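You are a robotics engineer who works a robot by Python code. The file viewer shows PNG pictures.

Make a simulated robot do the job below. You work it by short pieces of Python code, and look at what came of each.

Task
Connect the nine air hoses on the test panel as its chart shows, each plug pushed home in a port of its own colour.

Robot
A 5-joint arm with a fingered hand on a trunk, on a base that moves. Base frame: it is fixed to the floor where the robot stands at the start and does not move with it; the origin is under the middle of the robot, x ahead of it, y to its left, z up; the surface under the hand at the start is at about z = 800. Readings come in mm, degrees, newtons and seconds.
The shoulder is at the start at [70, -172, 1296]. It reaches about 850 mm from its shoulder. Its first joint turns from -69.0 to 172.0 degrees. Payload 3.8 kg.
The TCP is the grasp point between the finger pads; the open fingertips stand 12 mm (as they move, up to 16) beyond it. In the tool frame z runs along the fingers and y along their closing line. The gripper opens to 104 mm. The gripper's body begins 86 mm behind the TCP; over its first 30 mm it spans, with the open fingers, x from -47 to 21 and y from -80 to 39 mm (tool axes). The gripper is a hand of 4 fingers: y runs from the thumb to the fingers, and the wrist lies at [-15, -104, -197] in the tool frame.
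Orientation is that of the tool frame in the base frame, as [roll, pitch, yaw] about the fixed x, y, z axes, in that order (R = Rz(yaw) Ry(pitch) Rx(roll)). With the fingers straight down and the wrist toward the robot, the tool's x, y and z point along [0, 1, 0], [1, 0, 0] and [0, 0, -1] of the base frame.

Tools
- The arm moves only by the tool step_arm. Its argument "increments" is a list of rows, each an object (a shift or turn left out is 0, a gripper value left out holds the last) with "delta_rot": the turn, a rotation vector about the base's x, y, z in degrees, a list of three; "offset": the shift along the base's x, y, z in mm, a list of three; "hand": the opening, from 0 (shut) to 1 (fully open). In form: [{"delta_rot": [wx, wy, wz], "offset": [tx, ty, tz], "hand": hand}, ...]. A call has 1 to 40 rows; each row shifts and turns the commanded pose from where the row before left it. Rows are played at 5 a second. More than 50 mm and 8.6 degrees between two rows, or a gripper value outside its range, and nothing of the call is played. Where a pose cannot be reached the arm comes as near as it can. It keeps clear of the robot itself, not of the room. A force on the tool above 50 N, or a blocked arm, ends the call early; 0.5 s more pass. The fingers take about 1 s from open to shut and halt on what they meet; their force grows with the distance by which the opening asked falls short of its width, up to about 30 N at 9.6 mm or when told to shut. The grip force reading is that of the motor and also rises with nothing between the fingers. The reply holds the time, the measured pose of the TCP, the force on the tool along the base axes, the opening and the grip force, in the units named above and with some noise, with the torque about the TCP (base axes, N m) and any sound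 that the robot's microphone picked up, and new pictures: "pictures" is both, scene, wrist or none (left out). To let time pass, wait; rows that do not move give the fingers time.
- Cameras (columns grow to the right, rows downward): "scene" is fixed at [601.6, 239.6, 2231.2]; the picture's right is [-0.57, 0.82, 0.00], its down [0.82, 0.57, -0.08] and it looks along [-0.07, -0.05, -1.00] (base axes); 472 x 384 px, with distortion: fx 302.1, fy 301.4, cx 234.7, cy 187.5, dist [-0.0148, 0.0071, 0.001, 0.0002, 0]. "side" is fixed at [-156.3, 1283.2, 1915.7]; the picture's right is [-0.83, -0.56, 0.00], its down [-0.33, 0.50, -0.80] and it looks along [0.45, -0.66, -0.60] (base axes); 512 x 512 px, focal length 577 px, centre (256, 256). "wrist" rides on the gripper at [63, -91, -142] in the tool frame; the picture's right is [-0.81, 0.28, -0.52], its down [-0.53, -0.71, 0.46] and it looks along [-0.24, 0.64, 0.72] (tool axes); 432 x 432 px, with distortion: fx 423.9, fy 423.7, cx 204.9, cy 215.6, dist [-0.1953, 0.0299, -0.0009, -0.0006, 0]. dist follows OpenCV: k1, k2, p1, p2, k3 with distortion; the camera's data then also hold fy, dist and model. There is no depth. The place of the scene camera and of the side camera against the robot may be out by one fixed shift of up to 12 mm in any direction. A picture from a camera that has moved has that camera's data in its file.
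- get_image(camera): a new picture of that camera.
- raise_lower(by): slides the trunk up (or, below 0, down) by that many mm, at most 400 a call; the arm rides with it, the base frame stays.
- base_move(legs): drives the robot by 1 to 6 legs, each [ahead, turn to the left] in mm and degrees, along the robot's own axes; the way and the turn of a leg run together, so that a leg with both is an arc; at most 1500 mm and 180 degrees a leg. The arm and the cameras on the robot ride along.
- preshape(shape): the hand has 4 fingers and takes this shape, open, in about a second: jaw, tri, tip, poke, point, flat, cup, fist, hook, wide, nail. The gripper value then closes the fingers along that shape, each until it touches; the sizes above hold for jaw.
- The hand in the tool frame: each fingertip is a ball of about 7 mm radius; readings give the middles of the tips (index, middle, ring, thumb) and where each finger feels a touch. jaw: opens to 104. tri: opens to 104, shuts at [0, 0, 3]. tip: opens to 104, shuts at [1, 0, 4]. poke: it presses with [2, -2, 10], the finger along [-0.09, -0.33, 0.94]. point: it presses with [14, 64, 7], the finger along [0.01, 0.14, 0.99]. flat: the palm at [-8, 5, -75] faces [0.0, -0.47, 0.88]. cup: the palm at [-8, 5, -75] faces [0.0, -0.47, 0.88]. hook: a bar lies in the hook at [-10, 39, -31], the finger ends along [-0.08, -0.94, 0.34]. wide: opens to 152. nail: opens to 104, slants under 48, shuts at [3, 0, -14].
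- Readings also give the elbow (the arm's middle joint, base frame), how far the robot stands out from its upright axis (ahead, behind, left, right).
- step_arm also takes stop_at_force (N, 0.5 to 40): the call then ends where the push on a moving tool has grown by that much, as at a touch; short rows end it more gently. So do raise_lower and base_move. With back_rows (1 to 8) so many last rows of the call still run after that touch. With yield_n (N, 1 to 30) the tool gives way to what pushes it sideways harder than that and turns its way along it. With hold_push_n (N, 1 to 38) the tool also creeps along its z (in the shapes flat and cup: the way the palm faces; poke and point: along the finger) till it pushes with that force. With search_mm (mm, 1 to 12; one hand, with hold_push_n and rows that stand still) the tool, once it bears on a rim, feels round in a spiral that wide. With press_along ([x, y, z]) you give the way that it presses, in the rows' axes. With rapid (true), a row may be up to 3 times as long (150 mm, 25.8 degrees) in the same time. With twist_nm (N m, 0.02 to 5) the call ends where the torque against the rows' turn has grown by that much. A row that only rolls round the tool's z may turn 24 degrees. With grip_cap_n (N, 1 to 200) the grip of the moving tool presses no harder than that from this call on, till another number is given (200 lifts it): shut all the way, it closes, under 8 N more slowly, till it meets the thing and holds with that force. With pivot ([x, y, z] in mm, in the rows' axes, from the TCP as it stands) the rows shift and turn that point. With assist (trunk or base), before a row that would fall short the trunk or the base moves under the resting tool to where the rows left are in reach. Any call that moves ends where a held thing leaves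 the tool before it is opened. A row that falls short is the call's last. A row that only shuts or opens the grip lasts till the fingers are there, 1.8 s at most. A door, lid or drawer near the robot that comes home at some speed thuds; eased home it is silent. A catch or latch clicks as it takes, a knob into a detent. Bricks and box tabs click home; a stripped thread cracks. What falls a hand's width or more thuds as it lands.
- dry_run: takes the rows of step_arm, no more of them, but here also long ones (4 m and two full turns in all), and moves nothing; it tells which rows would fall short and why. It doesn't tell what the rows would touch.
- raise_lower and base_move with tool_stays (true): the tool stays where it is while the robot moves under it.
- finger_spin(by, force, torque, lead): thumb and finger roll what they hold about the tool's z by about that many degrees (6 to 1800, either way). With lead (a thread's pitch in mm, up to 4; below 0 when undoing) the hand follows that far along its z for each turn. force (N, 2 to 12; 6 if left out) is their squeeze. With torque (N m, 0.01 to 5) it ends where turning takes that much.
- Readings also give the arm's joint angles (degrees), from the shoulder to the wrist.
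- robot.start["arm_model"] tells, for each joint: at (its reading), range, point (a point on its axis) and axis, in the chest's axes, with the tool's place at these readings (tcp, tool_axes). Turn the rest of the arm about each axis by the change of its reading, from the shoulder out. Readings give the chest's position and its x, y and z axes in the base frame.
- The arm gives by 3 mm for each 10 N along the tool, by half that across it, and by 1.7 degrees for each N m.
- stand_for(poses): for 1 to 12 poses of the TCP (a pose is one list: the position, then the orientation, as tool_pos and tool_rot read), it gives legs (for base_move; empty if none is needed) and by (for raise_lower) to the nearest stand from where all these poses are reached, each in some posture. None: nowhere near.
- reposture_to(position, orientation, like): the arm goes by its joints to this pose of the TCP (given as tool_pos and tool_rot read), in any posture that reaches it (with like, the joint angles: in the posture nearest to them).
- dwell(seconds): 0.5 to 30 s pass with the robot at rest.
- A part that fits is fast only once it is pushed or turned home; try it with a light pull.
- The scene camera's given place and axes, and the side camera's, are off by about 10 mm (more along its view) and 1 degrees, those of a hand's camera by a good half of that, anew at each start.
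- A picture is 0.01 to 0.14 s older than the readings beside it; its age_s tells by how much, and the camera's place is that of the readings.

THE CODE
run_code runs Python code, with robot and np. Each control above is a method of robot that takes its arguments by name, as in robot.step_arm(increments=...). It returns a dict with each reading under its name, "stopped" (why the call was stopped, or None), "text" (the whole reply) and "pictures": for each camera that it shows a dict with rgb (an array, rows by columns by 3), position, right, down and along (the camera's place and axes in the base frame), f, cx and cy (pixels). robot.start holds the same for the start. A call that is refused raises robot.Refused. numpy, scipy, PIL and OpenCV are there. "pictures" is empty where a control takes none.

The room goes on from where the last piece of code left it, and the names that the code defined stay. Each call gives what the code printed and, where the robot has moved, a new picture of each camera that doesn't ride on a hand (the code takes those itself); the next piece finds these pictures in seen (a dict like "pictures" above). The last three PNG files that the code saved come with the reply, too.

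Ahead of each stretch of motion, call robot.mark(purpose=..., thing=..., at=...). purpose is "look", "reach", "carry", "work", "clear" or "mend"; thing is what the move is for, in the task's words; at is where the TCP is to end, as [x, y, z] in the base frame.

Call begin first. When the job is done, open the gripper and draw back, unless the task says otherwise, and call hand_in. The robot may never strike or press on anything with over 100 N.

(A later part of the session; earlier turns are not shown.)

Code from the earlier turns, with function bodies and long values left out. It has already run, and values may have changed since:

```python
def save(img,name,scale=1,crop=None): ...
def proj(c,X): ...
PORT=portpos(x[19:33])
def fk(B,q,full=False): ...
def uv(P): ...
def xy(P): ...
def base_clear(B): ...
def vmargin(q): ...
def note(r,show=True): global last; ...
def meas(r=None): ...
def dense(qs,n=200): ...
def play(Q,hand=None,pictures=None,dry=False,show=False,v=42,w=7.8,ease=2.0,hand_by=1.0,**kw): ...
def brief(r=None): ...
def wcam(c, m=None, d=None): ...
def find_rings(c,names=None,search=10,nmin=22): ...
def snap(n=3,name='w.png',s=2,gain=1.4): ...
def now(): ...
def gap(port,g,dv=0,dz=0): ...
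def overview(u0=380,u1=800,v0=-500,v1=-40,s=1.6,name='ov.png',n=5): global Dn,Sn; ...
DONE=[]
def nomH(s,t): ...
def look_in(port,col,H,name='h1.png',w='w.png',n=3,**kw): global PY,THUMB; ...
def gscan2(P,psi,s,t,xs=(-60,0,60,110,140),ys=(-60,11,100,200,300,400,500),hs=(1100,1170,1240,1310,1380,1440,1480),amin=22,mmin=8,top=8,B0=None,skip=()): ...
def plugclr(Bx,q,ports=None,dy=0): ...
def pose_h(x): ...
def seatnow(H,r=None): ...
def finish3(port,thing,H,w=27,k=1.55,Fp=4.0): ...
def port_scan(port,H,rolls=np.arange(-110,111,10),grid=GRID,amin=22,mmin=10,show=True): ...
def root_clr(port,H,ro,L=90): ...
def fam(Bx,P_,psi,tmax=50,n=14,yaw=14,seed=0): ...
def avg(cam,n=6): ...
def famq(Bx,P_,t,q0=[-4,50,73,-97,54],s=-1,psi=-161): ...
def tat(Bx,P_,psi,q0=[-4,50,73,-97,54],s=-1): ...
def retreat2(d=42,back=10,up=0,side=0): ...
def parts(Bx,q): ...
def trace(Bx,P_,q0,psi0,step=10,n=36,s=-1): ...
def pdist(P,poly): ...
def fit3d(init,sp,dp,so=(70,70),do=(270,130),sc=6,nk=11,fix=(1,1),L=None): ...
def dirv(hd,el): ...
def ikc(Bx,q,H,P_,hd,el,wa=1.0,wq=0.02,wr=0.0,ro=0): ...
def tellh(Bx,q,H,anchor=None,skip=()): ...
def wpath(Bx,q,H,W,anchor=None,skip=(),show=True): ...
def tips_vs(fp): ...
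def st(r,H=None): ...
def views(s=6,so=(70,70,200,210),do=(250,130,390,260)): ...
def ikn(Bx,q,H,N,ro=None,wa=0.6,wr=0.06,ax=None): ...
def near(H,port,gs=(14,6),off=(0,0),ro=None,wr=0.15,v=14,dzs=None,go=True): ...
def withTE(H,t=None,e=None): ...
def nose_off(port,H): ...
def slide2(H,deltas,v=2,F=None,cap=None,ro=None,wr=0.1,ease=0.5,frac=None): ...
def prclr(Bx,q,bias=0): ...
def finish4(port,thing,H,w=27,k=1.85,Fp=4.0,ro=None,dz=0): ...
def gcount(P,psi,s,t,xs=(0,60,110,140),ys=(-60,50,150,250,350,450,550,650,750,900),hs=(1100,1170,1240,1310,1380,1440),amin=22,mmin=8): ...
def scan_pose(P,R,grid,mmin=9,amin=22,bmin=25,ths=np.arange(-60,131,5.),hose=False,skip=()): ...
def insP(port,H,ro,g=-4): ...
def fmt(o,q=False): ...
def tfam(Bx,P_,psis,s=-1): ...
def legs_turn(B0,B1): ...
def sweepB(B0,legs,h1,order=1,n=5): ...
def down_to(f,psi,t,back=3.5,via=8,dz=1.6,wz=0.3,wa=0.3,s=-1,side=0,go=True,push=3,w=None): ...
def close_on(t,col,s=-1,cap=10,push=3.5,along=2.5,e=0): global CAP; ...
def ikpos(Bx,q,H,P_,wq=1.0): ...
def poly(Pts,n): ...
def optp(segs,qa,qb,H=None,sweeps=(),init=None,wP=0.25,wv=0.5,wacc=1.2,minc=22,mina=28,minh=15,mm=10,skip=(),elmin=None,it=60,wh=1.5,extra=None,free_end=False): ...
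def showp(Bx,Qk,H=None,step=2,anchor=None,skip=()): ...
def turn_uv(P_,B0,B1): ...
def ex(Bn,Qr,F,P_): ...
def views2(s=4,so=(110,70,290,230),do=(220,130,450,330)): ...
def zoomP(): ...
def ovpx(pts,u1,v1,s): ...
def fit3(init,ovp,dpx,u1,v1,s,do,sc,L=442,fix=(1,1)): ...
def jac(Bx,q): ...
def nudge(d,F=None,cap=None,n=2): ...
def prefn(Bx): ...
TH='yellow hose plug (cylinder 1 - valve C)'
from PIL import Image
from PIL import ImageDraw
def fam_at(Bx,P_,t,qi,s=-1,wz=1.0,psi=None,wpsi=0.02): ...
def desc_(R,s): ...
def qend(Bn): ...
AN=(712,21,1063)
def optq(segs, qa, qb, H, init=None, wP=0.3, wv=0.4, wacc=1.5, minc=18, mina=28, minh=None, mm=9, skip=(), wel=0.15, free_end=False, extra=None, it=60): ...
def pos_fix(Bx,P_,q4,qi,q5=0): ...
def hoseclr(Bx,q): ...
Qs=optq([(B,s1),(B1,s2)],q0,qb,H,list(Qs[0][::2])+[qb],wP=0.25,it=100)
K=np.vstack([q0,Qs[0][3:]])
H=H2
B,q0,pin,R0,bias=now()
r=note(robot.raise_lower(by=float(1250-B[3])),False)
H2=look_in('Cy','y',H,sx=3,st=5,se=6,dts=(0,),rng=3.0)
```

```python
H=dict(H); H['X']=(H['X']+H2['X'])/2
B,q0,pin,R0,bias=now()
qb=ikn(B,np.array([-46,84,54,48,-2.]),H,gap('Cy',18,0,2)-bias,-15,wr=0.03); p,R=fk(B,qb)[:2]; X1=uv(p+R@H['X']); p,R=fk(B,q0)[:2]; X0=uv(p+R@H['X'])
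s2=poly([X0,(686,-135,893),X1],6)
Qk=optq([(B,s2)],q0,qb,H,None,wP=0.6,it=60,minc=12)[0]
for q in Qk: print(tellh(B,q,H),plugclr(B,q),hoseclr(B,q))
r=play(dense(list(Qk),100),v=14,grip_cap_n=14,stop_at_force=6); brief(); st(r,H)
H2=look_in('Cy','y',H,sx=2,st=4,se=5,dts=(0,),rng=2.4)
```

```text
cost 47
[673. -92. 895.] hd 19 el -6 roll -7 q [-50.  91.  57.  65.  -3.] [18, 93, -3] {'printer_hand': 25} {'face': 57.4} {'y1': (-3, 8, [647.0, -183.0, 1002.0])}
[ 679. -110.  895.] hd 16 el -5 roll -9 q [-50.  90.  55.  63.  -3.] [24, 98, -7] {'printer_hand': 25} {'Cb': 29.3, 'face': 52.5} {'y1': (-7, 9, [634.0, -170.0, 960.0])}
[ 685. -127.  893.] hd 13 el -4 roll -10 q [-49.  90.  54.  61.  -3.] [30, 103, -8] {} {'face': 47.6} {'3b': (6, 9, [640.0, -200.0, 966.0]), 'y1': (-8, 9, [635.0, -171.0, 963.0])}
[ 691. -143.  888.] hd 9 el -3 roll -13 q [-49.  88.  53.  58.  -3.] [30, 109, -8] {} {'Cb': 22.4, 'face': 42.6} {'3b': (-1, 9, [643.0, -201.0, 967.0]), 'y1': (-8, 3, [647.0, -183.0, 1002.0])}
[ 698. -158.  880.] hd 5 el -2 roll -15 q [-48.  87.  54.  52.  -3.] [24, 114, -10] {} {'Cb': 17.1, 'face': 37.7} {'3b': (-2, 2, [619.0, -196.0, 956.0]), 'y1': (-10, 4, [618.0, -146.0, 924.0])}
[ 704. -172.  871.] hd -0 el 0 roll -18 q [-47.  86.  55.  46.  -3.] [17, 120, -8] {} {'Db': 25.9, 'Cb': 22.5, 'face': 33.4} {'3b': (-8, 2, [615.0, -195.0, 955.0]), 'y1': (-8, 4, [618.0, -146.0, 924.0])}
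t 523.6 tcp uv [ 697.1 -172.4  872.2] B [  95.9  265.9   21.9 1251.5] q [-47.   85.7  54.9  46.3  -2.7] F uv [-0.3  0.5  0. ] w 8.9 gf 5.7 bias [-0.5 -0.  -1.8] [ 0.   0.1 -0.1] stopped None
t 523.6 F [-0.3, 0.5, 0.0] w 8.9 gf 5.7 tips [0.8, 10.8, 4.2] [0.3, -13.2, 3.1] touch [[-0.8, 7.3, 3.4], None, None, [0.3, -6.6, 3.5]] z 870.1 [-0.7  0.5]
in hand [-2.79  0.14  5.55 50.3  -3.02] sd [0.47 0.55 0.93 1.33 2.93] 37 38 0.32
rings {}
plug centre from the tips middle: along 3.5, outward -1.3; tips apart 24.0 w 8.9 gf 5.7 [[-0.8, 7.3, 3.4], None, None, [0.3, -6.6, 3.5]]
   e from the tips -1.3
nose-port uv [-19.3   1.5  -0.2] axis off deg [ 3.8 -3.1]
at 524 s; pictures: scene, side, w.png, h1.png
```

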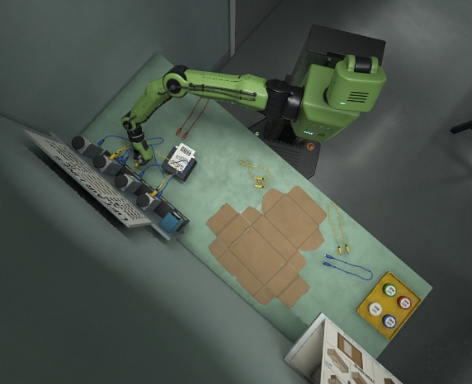

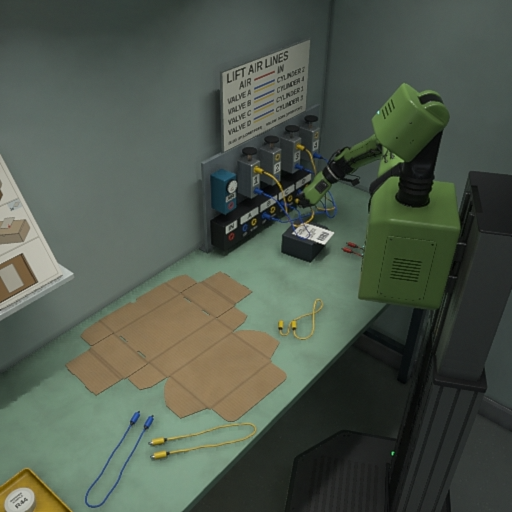

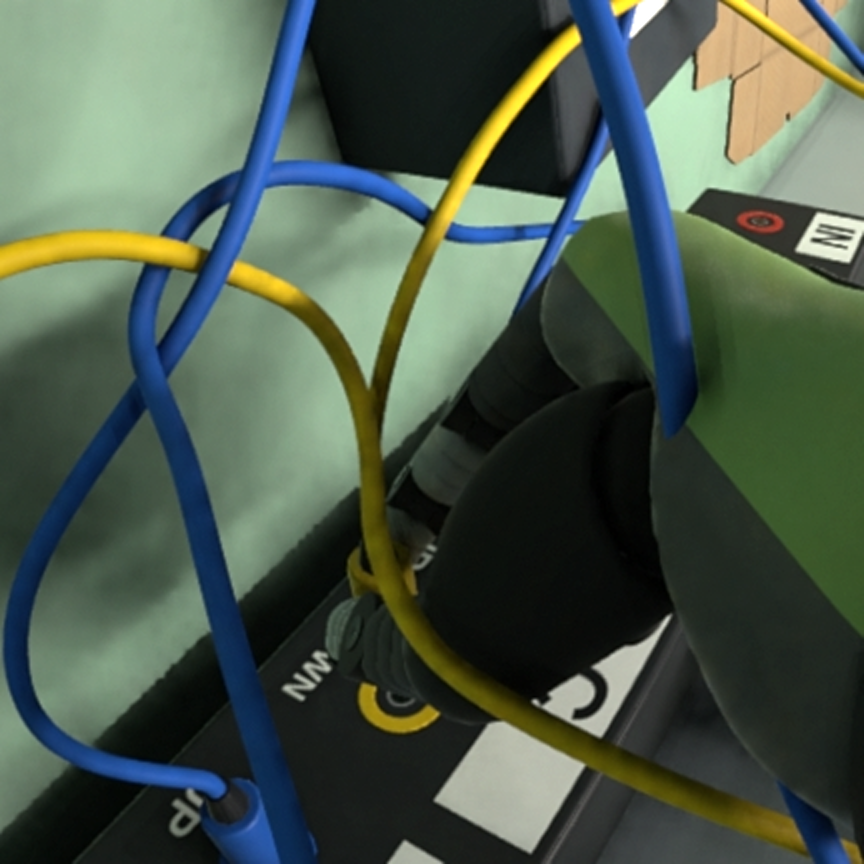

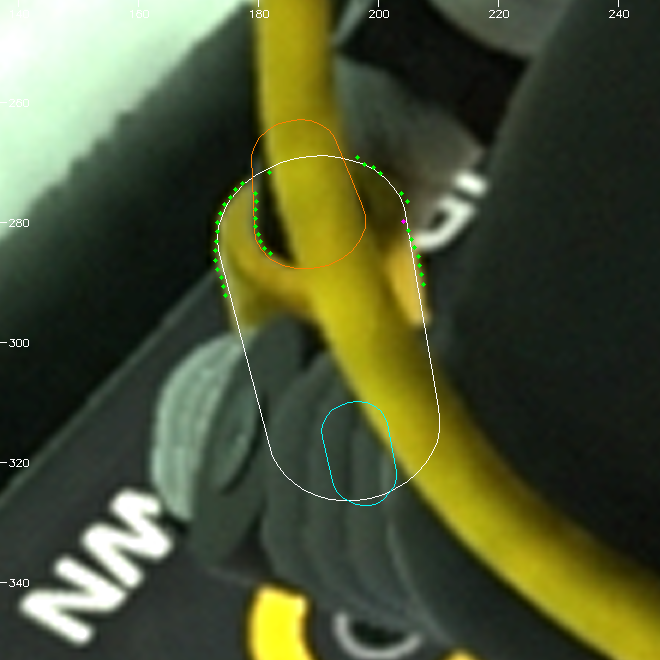

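```python
c=snap(4,gain=1.6); rg=find_rings(c,['Cy','IN'],nmin=8); print({k:(uv(v['X']-PORT[k]).round(1).tolist(),round(float(v['rad']),2),v['n']) for k,v in rg.items()})
wc=wcam(c)
def ringpic(c,port,off=(0,0,0),half=40,name='z.png'):
    wc=wcam(c); pp=proj(wc,PORT[port]); x0,y0=int(pp[0]-half),int(pp[1]-half); s=400//half
    im=Image.fromarray(np.clip(np.array(c['rgb'],float)*1.6,0,255).astype(np.uint8)).crop((x0,y0,x0+2*half,y0+2*half)).resize((2*half*s,2*half*s),Image.BICUBIC); d=ImageDraw.Draw(im)
    for rad in (11.8,7.3,3):
        for a in np.radians(np.arange(0,360,8)):
            px=proj(wc,PORT[port]+xy(np.array(off)+[0,rad*np.cos(a),rad*np.sin(a)])); x,y=(px[0]+.5-x0)*s,(px[1]+.5-y0)*s; d.ellipse([x-2,y-2,x+2,y+2],fill='red')
    save(np.array(im),name)
ringpic(c,'Cy')
H=withTE(H2,49.7,-4.5); print(nose_off('Cy',H))
```

```text
{'IN': ([-0.0, -1.4, 0.0], 13.19, 22), 'Cy': ([-0.0, 0.9, -0.5], 11.86, 21)}
[-18.28   1.07   0.1 ]
at 524 s; pictures: w.png, z.png
```

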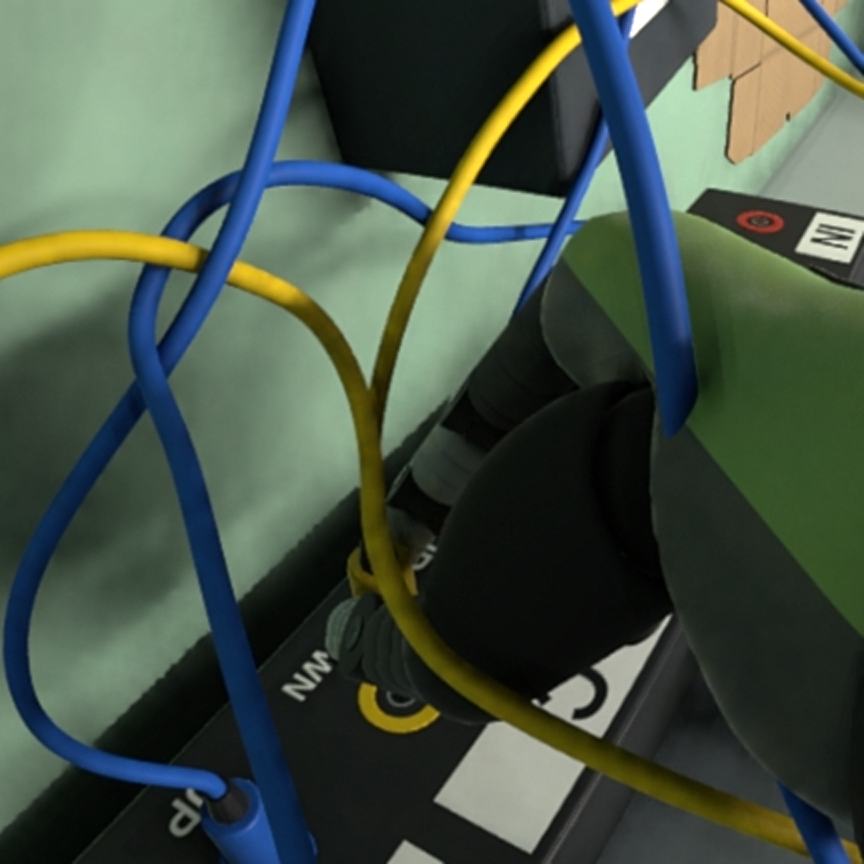

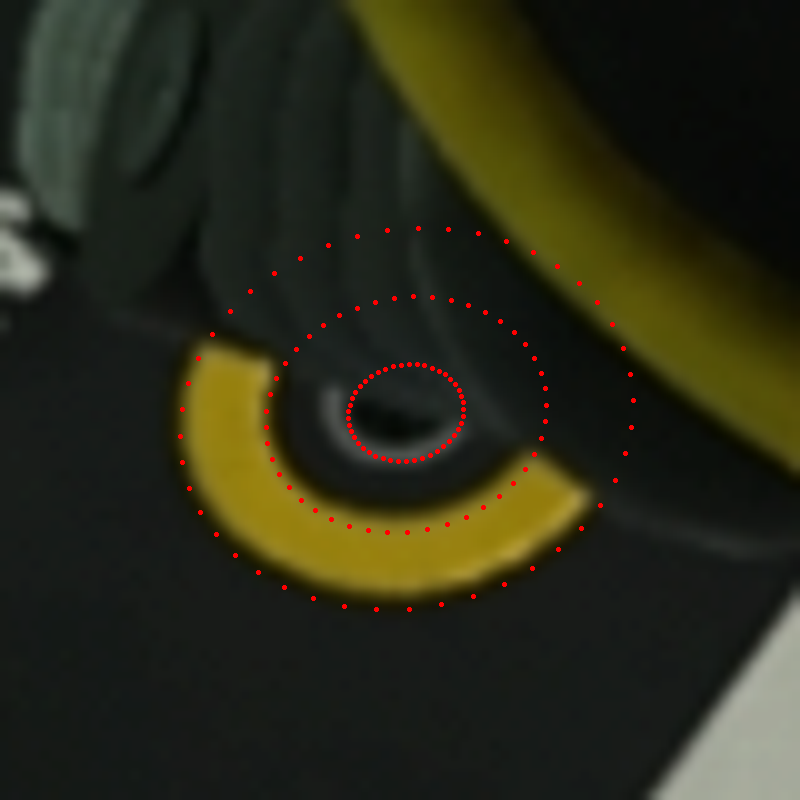

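```python
robot.mark(purpose='work',thing=TH,at=[float(v) for v in (meas()[0]+xy([29,0,0])).round(0)])
near(H,'Cy',(12,6),(0.9,-0.2),-20,dzs=(0.7,0.3),wr=0.03)
H2=look_in('Cy','y',H,sx=1.5,st=3,se=3,dts=(0,),rng=2.4)
print(nose_off('Cy',H),nose_off('Cy',H2))
```

```text
[ 710. -171.  872.] hd 0 el -0 roll -16 q [-44.  84.  55.  44.  -2.] [11, 123, -13] {}
[ 716. -171.  871.] hd 0 el -0 roll -19 q [-46.  85.  57.  41.  -3.] [5, 116, -18] {}
t 525.2 tcp uv [ 710.7 -172.7  872.3] B [  95.1  266.9   21.9 1249.5] q [-45.5  85.4  56.6  41.4  -2.4] F uv [ 0.5 -0.4  0.3] w 8.9 gf 6.5 bias [ 1.3 -1.7 -0.9] [ 0.1  0.1 -0.1] stopped None
t 525.2 F [0.5, -0.5, 0.3] w 8.9 gf 6.5 tips [0.8, 10.8, 4.2] [0.3, -13.2, 3.1] touch [[-0.2, 7.2, 3.2], None, None, [0.1, -6.5, 2.7]] z 870.0 [-0.9  0.5]
in hand [-2.82  0.31  5.13 49.24 -3.25] sd [0.36 0.5  0.8  0.84 1.63] 42 44 0.36
rings {}
plug centre from the tips middle: along 3.2, outward -1.6; tips apart 24.0 w 8.9 gf 6.5 [[-0.2, 7.2, 3.2], None, None, [0.1, -6.5, 2.7]]
   e from the tips -1.2
nose-port uv [-6.5  0.6  1.1] axis off deg [ 1.3 -0.2]
[-5.21 -0.15  0.83] [-5.53  0.59  1.08]
at 525 s; pictures: scene, side, w.png, h1.png
```

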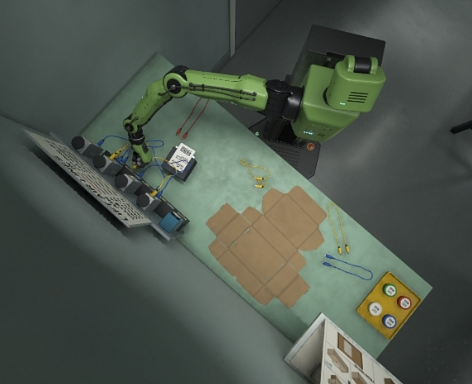

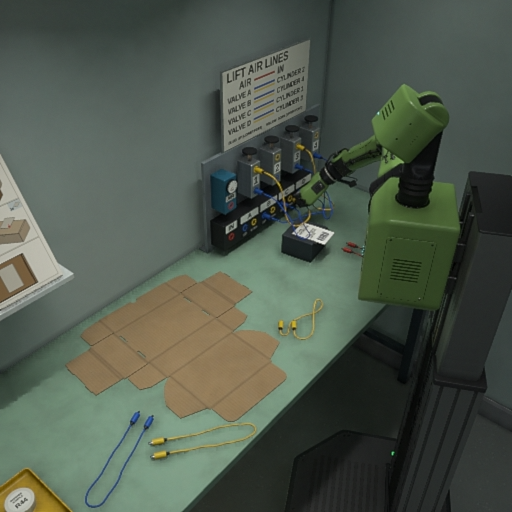

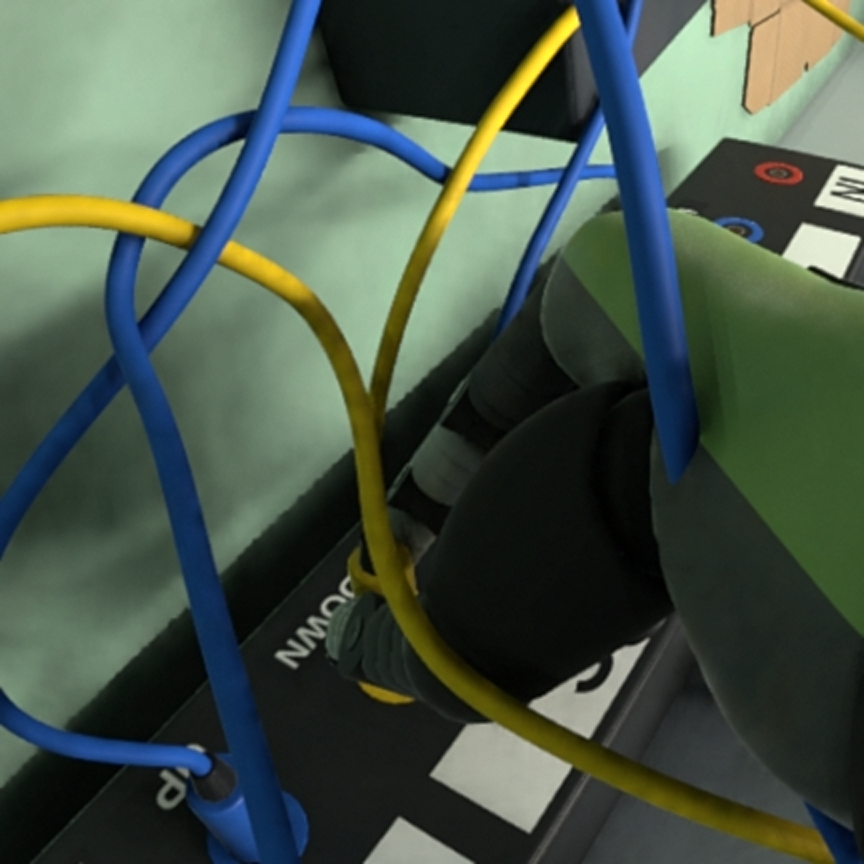

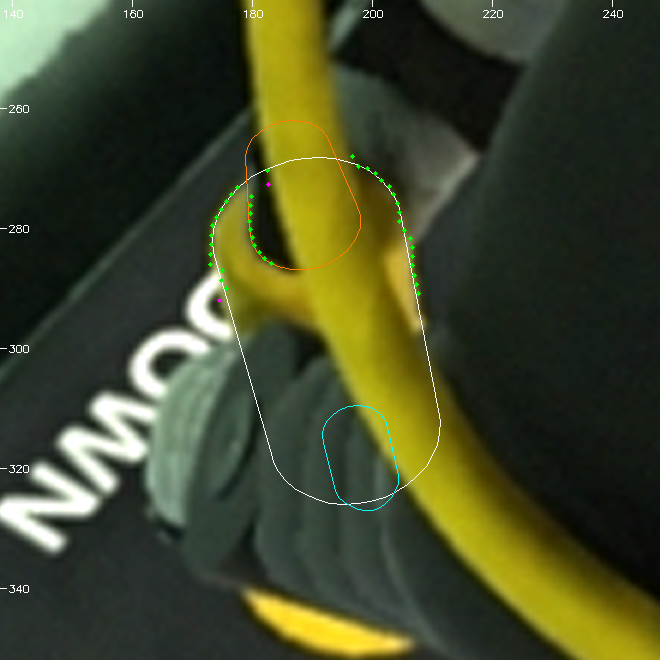

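```python
H=withTE(H2,49.4,-3.8); d=nose_off('Cy',H)-[0,0.8,-0.2]; print(d)
r=slide2(H,[(-d[0]-3,-d[1],-d[2]),(-d[0]+5,-d[1],-d[2]+0.4)],v=3,F=5,cap=14,wr=0.03)
print(nose_off('Cy',H))
```

```text
[-5.53 -0.43  1.29]
t 526.5 tcp uv [ 718.4 -171.6  870.3] B [  95.3  265.4   21.9 1250.8] q [-47.8  87.9  60.1  34.2  -2.5] F uv [-3.2  0.7 -0.7] w 8.3 gf 11.4 bias [ 0.4 -0.3 -0.8] [-0.1 -0.   0. ] stopped None
   heard None
t 526.5 F [-3.1, 1.0, -0.7] w 8.3 gf 11.4 tips [0.8, 10.8, 4.2] [1.0, -12.8, 3.5] touch [[0.9, 6.8, 4.1], None, None, [-0.5, -7.1, 3.1]] z 868.1 [-0.7  0.7]
[ 2.45  0.67 -0.97]
at 527 s; pictures: scene, side
```

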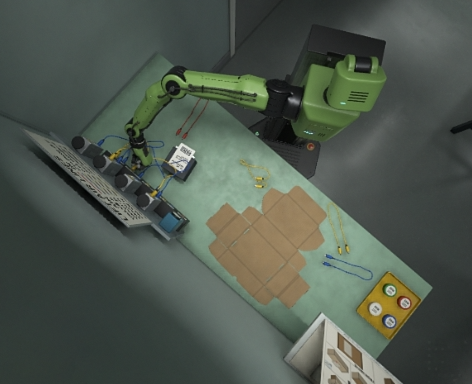

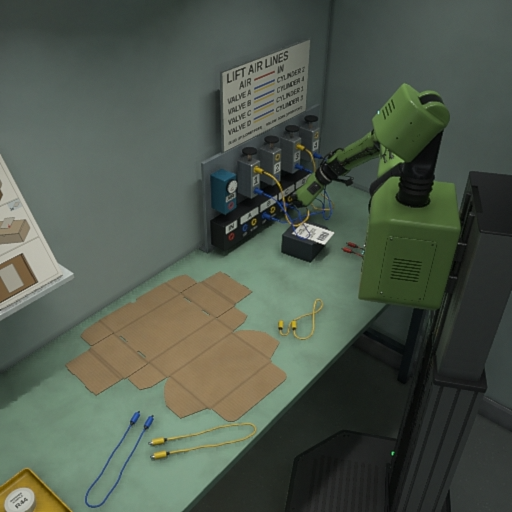

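```python
H2=look_in('Cy','y',H,sx=1.5,st=3,se=3,dts=(0,),rng=2.4)
print(nose_off('Cy',H),nose_off('Cy',H2))
```

```text
in hand [-1.79 -0.17  4.46 49.93 -3.64] sd [0.36 0.48 0.79 0.71 0.93] 53 54 0.26
rings {}
plug centre from the tips middle: along 2.1, outward -1.7; tips apart 23.6 w 8.3 gf 11.4 [[0.9, 6.8, 4.1], None, None, [-0.5, -7.1, 3.1]]
   e from the tips -1.6
nose-port uv [ 0.3 -0.  -1.3] axis off deg [ 0.  -0.8]
[ 2.45  0.67 -0.97] [ 1.31 -0.01 -1.27]
at 527 s; pictures: w.png, h1.png
```

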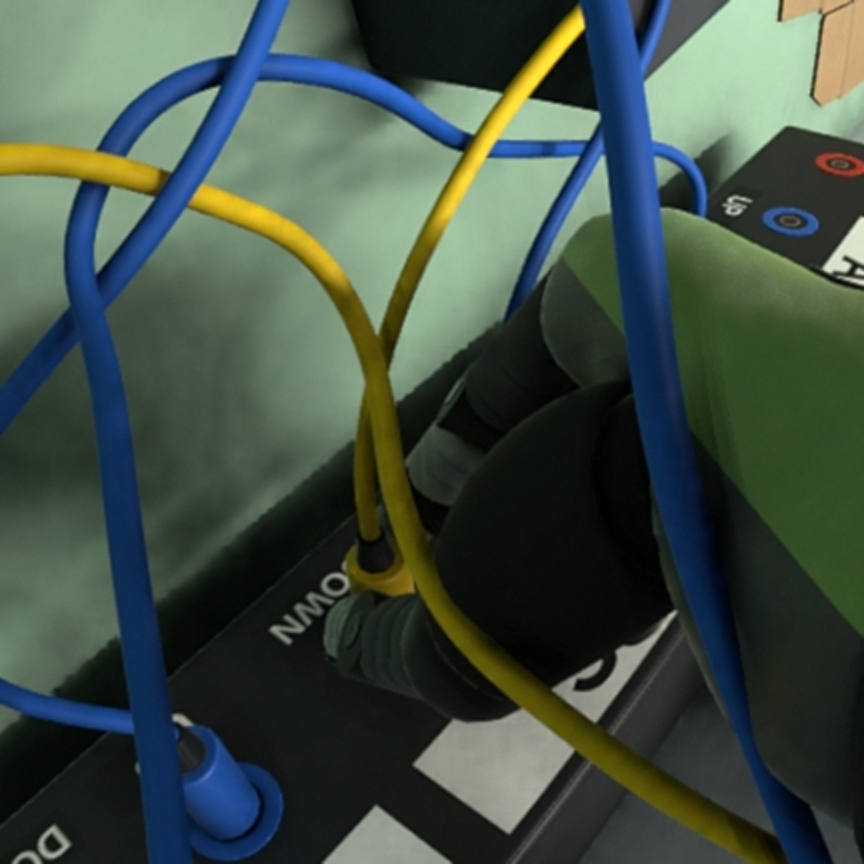

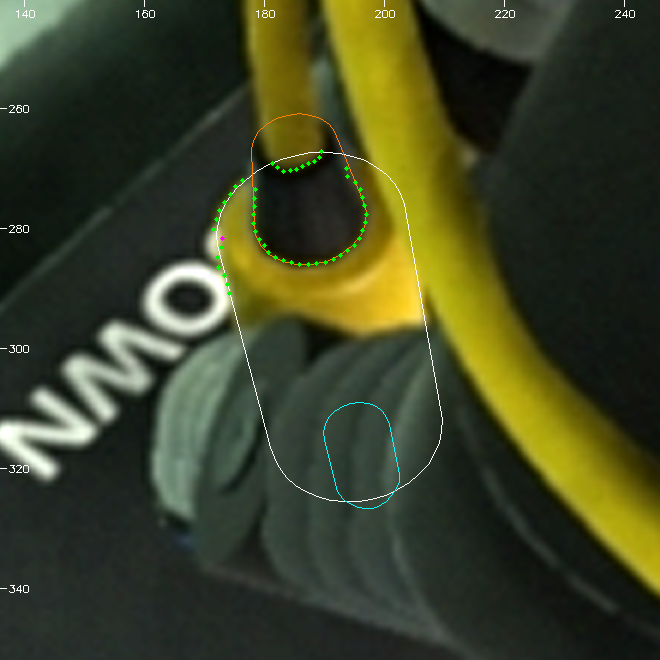

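```python
H=H2
r=slide2(H,[(3,0.2,1.4),(14,0.2,4.0)],v=2.4,F=17,cap=24,wr=0.06,frac=(0.3,0.6))
print(nose_off('Cy',H)); c=snap(3,gain=1.5)
```

```text
t 528.5 tcp uv [ 726.7 -170.7  872.5] B [  94.3  265.5   21.9 1249.5] q [-50.3  91.   63.   27.2  -2.8] F uv [-17.8   1.   -3.9] w 6.4 gf 23.9 bias [-0.5  1.1  1.9] [-0.  -0.2  0. ] stopped None
   heard snap
t 528.5 F [-17.6, 2.7, -3.9] w 6.4 gf 23.9 tips [1.9, 10.8, 4.6] [1.5, -11.2, 3.3] touch [[1.0, 6.8, 3.9], None, None, [2.0, -5.9, 1.8]] z 869.5 [-0.9  0.7]
[10.    0.25  0.25]
at 529 s; pictures: scene, side, w.png
```

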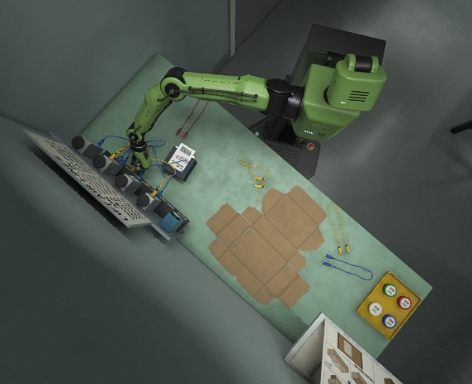

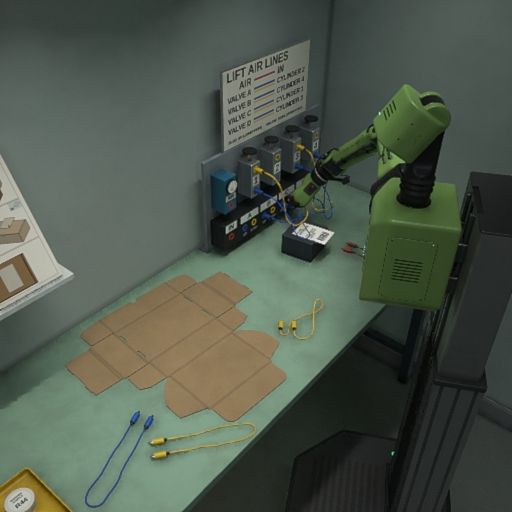

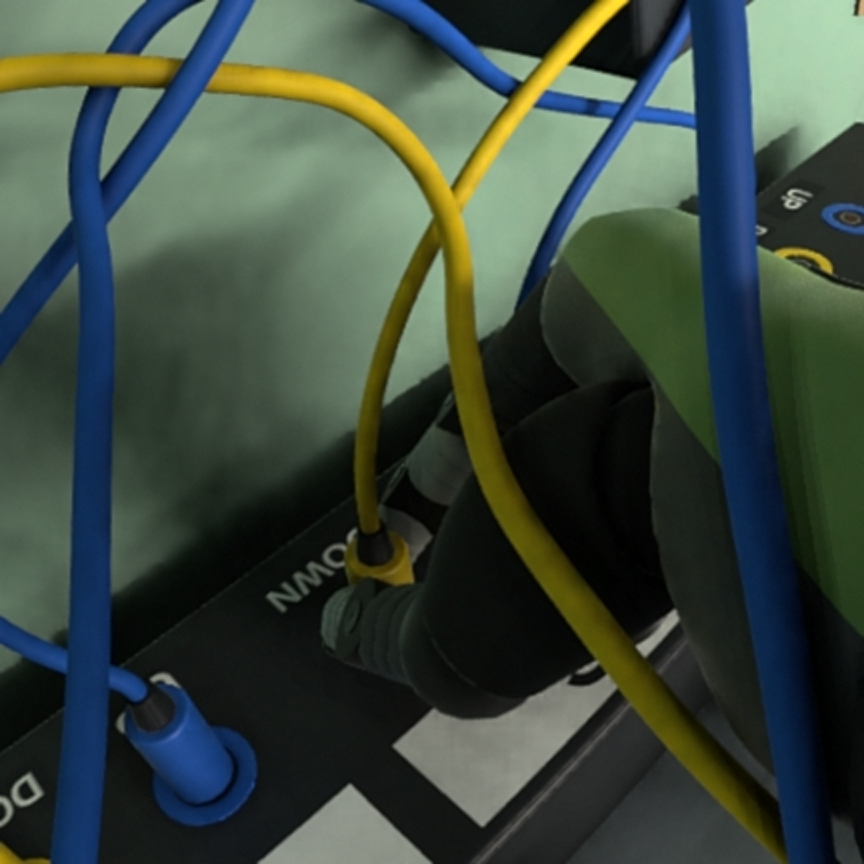

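```python
ok=finish4('Cy',TH,H,Fp=4.5,dz=-2); print(ok,DONE)
views2()
```

```text
t 529.7 tcp uv [ 725.3 -172.2  872.8] B [  97.4  265.9   22.  1249.8] q [-48.2  88.7  60.2  33.4  -3.4] F uv [ 4.9 -1.4 -3.1] w 5.5 gf 24.4 bias [ 0.3 -1.5 -0.4] [ 0.   0.1 -0. ] stopped None
   heard None
t 529.7 F [4.7, -1.9, -3.1] w 5.5 gf 24.4 tips [0.6, 10.3, 4.2] [-0.2, -10.4, 2.0] touch [[1.0, 6.6, 4.4], None, None, [-0.5, -7.3, 3.2]] z 870.5 [0.5 1.2]
pull 4.9
Cy depth, dv, dz, angles (array([ 9.4,  0.5,  0.7, -2.3, -2.5]), array([0.7, 0.3, 0.4, 0.7, 0.7]), 76, 77)
True ['Db', '3b', 'Dy', '4b', '3y', 'Bb', '1b', 'Cb', '1y', 'Cy']
at 532 s; pictures: scene, side, h1.png, sd.png, sc.png
```

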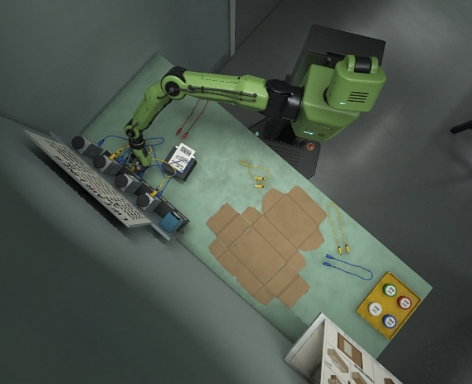

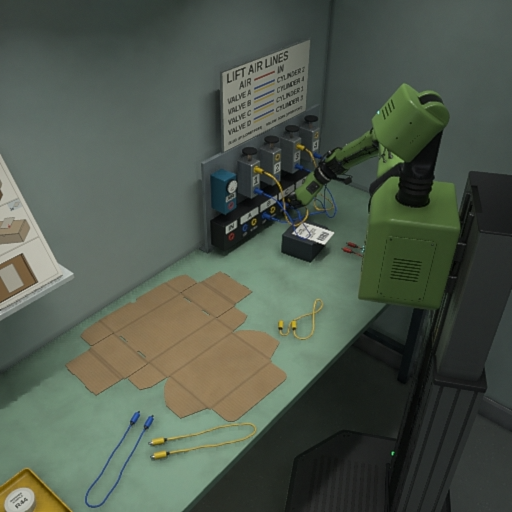

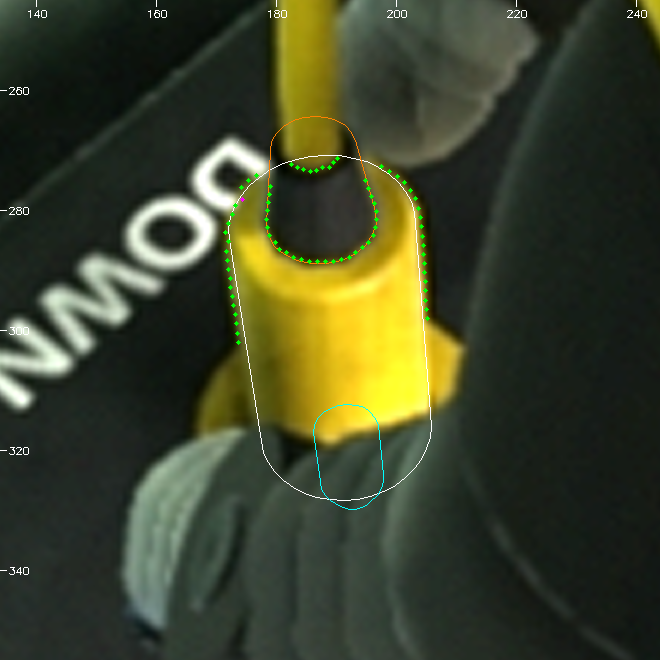

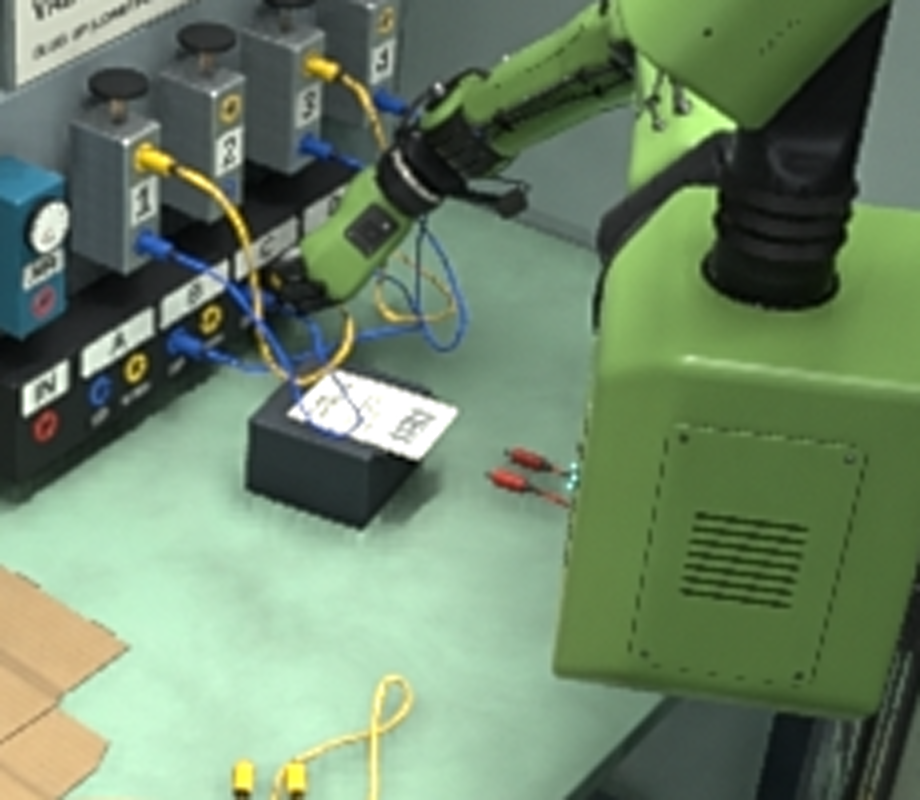

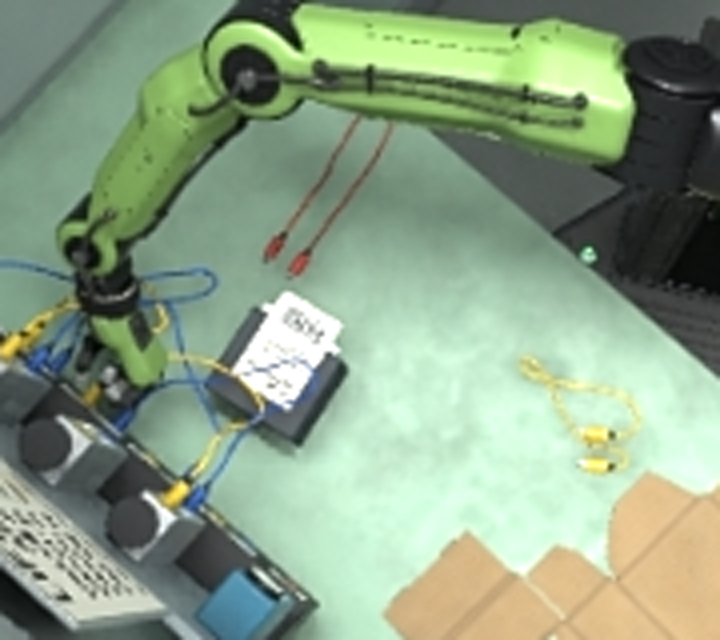

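```python
Hn_=nomH(-1,55); Hn_['X']=Hn_['X']+Hn_['a']*3
print('4y')
for th in (-15,-8,0,8,15,22):
    for h in (1380,1469):
        Bx=np.array([96.6,265.4,th,h])
        for g in (22,-11):
            qb=ikn(Bx,np.array([-10,50,60,-50,-90.]),Hn_,gap('4y',g),-80,wr=0.02); print(th,h,g,tellh(Bx,qb,Hn_), round(float(vmargin(qb[None])[0])), np.round(base_clear(Bx[None])))
print('By')
for th in (22,30,38,46):
    for h in (1220,1280,1340):
        Bx=np.array([96.6,265.4,th,h])
        for g in (22,-11):
            qb=ikn(Bx,np.array([-40,70,45,55,-5.]),Hn_,gap('By',g),-15,wr=0.02); print(th,h,g,tellh(Bx,qb,Hn_), round(float(vmargin(qb[None])[0])))
```

```text
4y
-15 1380 22 [ 699. -309. 1063.] hd -0 el 0 roll -86 q [  32.   24.   67.  -49. -159.] [22, 165, 24] {} 13 [182.]
-15 1380 -11 [ 732. -309. 1063.] hd -0 el 0 roll -88 q [  39.   22.   56.  -45. -161.] [-11, 133, 11] {'cyl4_hand': 29} 11 [182.]
-15 1469 22 [ 699. -309. 1063.] hd -0 el 0 roll -89 q [  33.   22.   49.  -33. -158.] [22, 166, 24] {} 14 [182.]
-15 1469 -11 [ 732. -309. 1063.] hd -0 el 0 roll -89 q [  44.   20.   32.  -26. -161.] [-11, 134, 9] {} 11 [182.]
-8 1380 22 [ 699. -309. 1063.] hd -0 el 0 roll -82 q [  23.   34.   72.  -48. -150.] [22, 164, 25] {} 22 [199.]
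-8 1380 -11 [ 732. -309. 1063.] hd -0 el 0 roll -84 q [  31.   31.   62.  -46. -154.] [-11, 132, 11] {'cyl4_hand': 28} 18 [199.]
-8 1469 22 [ 699. -309. 1063.] hd -0 el 0 roll -87 q [  25.   30.   55.  -34. -150.] [22, 165, 24] {} 22 [199.]
-8 1469 -11 [ 732. -309. 1063.] hd -0 el 0 roll -88 q [  35.   27.   42.  -29. -154.] [-11, 133, 10] {'cyl4_hand': 29} 18 [199.]
0 1380 22 [ 699. -309. 1063.] hd -0 el 0 roll -79 q [  12.   45.   76.  -47. -136.] [22, 162, 27] {} 36 [191.]
0 1380 -11 [ 732. -309. 1063.] hd -0 el 0 roll -80 q [  20.   42.   67.  -45. -143.] [-11, 131, 9] {'cyl4_hand': 27} 29 [191.]
0 1469 22 [ 699. -309. 1063.] hd -0 el 0 roll -85 q [  15.   39.   60.  -34. -137.] [22, 165, 24] {} 35 [191.]
0 1469 -11 [ 732. -309. 1063.] hd -0 el 0 roll -86 q [  24.   36.   49.  -30. -143.] [-11, 132, 12] {'cyl4_hand': 29} 29 [191.]
8 1380 22 [ 699. -309. 1063.] hd -0 el 0 roll -77 q [  -4.   59.   78.  -46. -116.] [22, 161, 28] {} 56 [171.]
8 1380 -11 [ 732. -309. 1063.] hd -0 el 0 roll -77 q [   6.   53.   70.  -44. -126.] [-11, 129, 8] {'cyl4_hand': 26} 46 [171.]
8 1469 22 [ 699. -309. 1063.] hd -0 el 0 roll -84 q [   2.   49.   63.  -33. -121.] [22, 164, 24] {} 51 [171.]
8 1469 -11 [ 732. -309. 1063.] hd -0 el 0 roll -84 q [  13.   45.   53.  -30. -130.] [-11, 132, 11] {'cyl4_hand': 28} 42 [171.]
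15 1380 22 [ 699. -309. 1063.] hd -0 el -0 roll -76 q [-26.  72.  79. -45. -89.] [22, 160, 28] {} 40 [153.]
15 1380 -11 [ 732. -309. 1063.] hd -0 el 0 roll -75 q [ -11.   64.   71.  -43. -107.] [-11, 128, 8] {'cyl4_hand': 26} 55 [153.]
15 1469 22 [ 699. -309. 1063.] hd -0 el -0 roll -85 q [ -12.   57.   64.  -32. -103.] [22, 164, 24] {} 54 [153.]
15 1469 -11 [ 732. -309. 1063.] hd -0 el 0 roll -83 q [   0.   53.   54.  -29. -115.] [-11, 131, 10] {'cyl4_hand': 28} 52 [153.]
22 1380 22 [ 699. -308. 1063.] hd -2 el -1 roll -70 q [-62.  92.  79. -49. -49.] [22, 154, 25] {} 4 [135.]
22 1380 -11 [ 732. -309. 1063.] hd -0 el -0 roll -74 q [-36.  77.  72. -41. -77.] [-11, 127, 8] {'cyl4_hand': 25} 30 [135.]
22 1469 22 [ 699. -309. 1063.] hd -0 el -0 roll -87 q [-30.  66.  64. -28. -79.] [22, 165, 24] {} 36 [135.]
22 1469 -11 [ 732. -309. 1063.] hd -0 el -0 roll -84 q [-15.  60.  55. -27. -96.] [-11, 131, 10] {'cyl4_hand': 28} 51 [135.]
By
22 1220 22 [699. -72. 870.] hd 0 el 0 roll 48 q [-6. 57. 30. 86. 23.] [4, 29, -32] {'table_hand': 4, 'table_arm': 27, 'printer_hand': 23} 28
22 1220 -11 [732. -72. 870.] hd 0 el -0 roll 22 q [-21.  68.  52.  60.  12.] [-11, 99, -29] {'manifold_hand': 21, 'printer_hand': 28} 45
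22 1280 22 [699. -72. 870.] hd 0 el -0 roll 11 q [-28.  66.  59.  51.   0.] [19, 100, -12] {'printer_hand': 19} 38
22 1280 -11 [732. -71. 869.] hd -3 el 4 roll -13 q [-34.  73.  76.  18. -11.] [-11, 89, 3] {'manifold_hand': 22, 'printer_hand': 12} 32
22 1340 22 [700. -69. 868.] hd -7 el 7 roll -11 q [-29.  59.  71.  19. -23.] [-2, 71, -4] {'printer_hand': -2, 'label_hand': 28} 37
22 1340 -11 [732. -72. 870.] hd -0 el 0 roll -77 q [ -8.  43.  81. -50. -96.] [-11, 74, -21] {'manifold_hand': 21, 'printer_hand': -10} 58
30 1220 22 [700. -73. 870.] hd 2 el 0 roll 46 q [ -3.  57.   6. 102.  23.] [6, 32, -30] {'table_hand': 6, 'printer_hand': 25} 4
30 1220 -11 [732. -72. 870.] hd 0 el 0 roll 40 q [-6. 60. 16. 90. 20.] [-11, 52, -14] {'table_hand': 17, 'manifold_hand': 21, 'printer_hand': 24} 14
30 1280 22 [699. -72. 870.] hd 0 el 0 roll 31 q [-14.  56.  21.  85.  10.] [22, 75, -17] {'printer_hand': 23} 19
30 1280 -11 [732. -72. 870.] hd 0 el -0 roll 19 q [-21.  62.  35.  69.   5.] [-11, 100, -30] {'manifold_hand': 21, 'printer_hand': 29} 33
30 1340 22 [699. -72. 870.] hd 0 el -0 roll 7 q [-28.  58.  43.  57.  -7.] [16, 100, -13] {'printer_hand': 16} 38
30 1340 -11 [732. -72. 870.] hd -0 el 1 roll -21 q [-38.  68.  66.  20. -17.] [-11, 103, 1] {'manifold_hand': 21, 'printer_hand': 13} 28
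38 1220 22 [700. -77. 871.] hd 11 el -3 roll 25 q [-20.  64.   6. 102.  12.] [22, 97, -26] {'printer_hand': 25} 4
38 1220 -11 [733. -74. 871.] hd 6 el -2 roll 25 q [-16.  64.   6.  96.  14.] [-11, 90, -19] {'manifold_hand': 20} 4
38 1280 22 [700. -74. 870.] hd 4 el -1 roll 23 q [-17.  57.   6.  94.   6.] [22, 94, -25] {'printer_hand': 24} 4
38 1280 -11 [732. -72. 870.] hd 0 el 0 roll 21 q [-15.  58.   9.  86.   6.] [-11, 90, -30] {'manifold_hand': 21, 'printer_hand': 28} 7
38 1340 22 [699. -72. 870.] hd 0 el -0 roll 14 q [-20.  54.  14.  80.  -4.] [20, 100, -13] {'printer_hand': 20} 12
38 1340 -11 [732. -72. 870.] hd 0 el -0 roll 5 q [-24.  57.  25.  66.  -6.] [-11, 101, -10] {'manifold_hand': 21, 'printer_hand': 26} 23
46 1220 22 [702. -80. 875.] hd 21 el -13 roll 6 q [-40.  68.   6. 101.   6.] [21, 71, -37] {'printer_hand': 27} 4
46 1220 -11 [734. -78. 874.] hd 16 el -11 roll 4 q [-36.  69.   6.  95.   7.] [-12, 58, -16] {'manifold_hand': 16} 4
46 1280 22 [700. -77. 873.] hd 13 el -8 roll 6 q [-33.  61.   6.  93.   1.] [21, 106, -20] {'printer_hand': 23} 4
46 1280 -11 [733. -75. 872.] hd 8 el -5 roll 5 q [-29.  61.   6.  87.   1.] [-11, 90, -23] {'manifold_hand': 19} 4
46 1340 22 [700. -74. 871.] hd 6 el -4 roll 3 q [-27.  54.   6.  83.  -7.] [19, 120, -11] {'printer_hand': 19} 4
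46 1340 -11 [733. -73. 870.] hd 1 el -1 roll 1 q [-23.  55.   6.  76.  -8.] [-11, 107, -5] {'manifold_hand': 21, 'printer_hand': 26} 4
at 532 s; pictures: none, as the robot has not moved
```

```python
overview(280,480,120,380,3.8)
save(np.array(Image.open('ov.png')),'ov2.png')
for P_ in ((413,306),(388,284)):
    print(P_); gscan2(xy([*P_,808]),-58,-1,55,xs=(60,96,130),ys=(265,350,450,550,650,750))
```

```text
(413, 306)
s -1 t 55 psi -58: 109 solutions, 53 good
   [  96.  550.  -15. 1240.] [-27.  -3. 125. -35. -71.] {'table_hand': 10} arm 84 hose 85 m 19 base 209
   [  96.  550.  -16. 1310.] [-26.  -3. 110. -21. -70.] {'table_hand': 10} arm 84 hose 85 m 20 base 209
   [ 130.  550.  -15. 1310.] [-32.  -1. 113. -19. -68.] {'table_hand': 10} arm 84 hose 85 m 22 base 175
   [ 130.  550.  -15. 1240.] [-33.  -1. 128. -32. -68.] {'table_hand': 10} arm 84 hose 85 m 16 base 175
   [  60.  550.  -16. 1240.] [-21.  -7. 121. -37. -74.] {'table_hand': 10} arm 84 hose 85 m 16 base 240
   [  60.  550.  -16. 1310.] [-20.  -5. 106. -23. -72.] {'table_hand': 10} arm 84 hose 85 m 18 base 243
   [  96.  550.  -16. 1380.] [-22.  -2.  93.  -8. -69.] {'table_hand': 10} arm 84 hose 85 m 21 base 209
   [ 130.  550.  -15. 1380.] [-27.  -1.  96.  -6. -68.] {'table_hand': 10} arm 84 hose 85 m 22 base 175
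(388, 284)
s -1 t 55 psi -58: 112 solutions, 57 good
   [  60.  550.  -15. 1240.] [-25.   1. 124. -36. -66.] {'table_hand': 10} arm 86 hose 85 m 20 base 240
   [  96.  550.  -16. 1310.] [-30.   3. 112. -20. -64.] {'table_hand': 10} arm 86 hose 85 m 26 base 209
   [  60.  550.  -15. 1310.] [-24.   1. 109. -22. -66.] {'table_hand': 10} arm 86 hose 85 m 24 base 245
   [ 130.  550.  -16. 1310.] [-35.   5. 114. -17. -63.] {'table_hand': 10} arm 86 hose 85 m 28 base 174
   [  96.  550.  -16. 1240.] [-31.   4. 127. -33. -64.] {'table_hand': 10} arm 86 hose 85 m 17 base 208
   [  96.  550.  -15. 1380.] [-26.   2.  95.  -7. -65.] {'table_hand': 10} arm 86 hose 85 m 25 base 209
   [  60.  550.  -15. 1380.] [-20.   1.  92.  -9. -66.] {'table_hand': 10} arm 86 hose 85 m 24 base 245
   [ 130.  550.  -16. 1380.] [-30.   4.  97.  -4. -63.] {'table_hand': 10} arm 86 hose 85 m 27 base 175
at 532 s; pictures: ov.png, ov2.png
```

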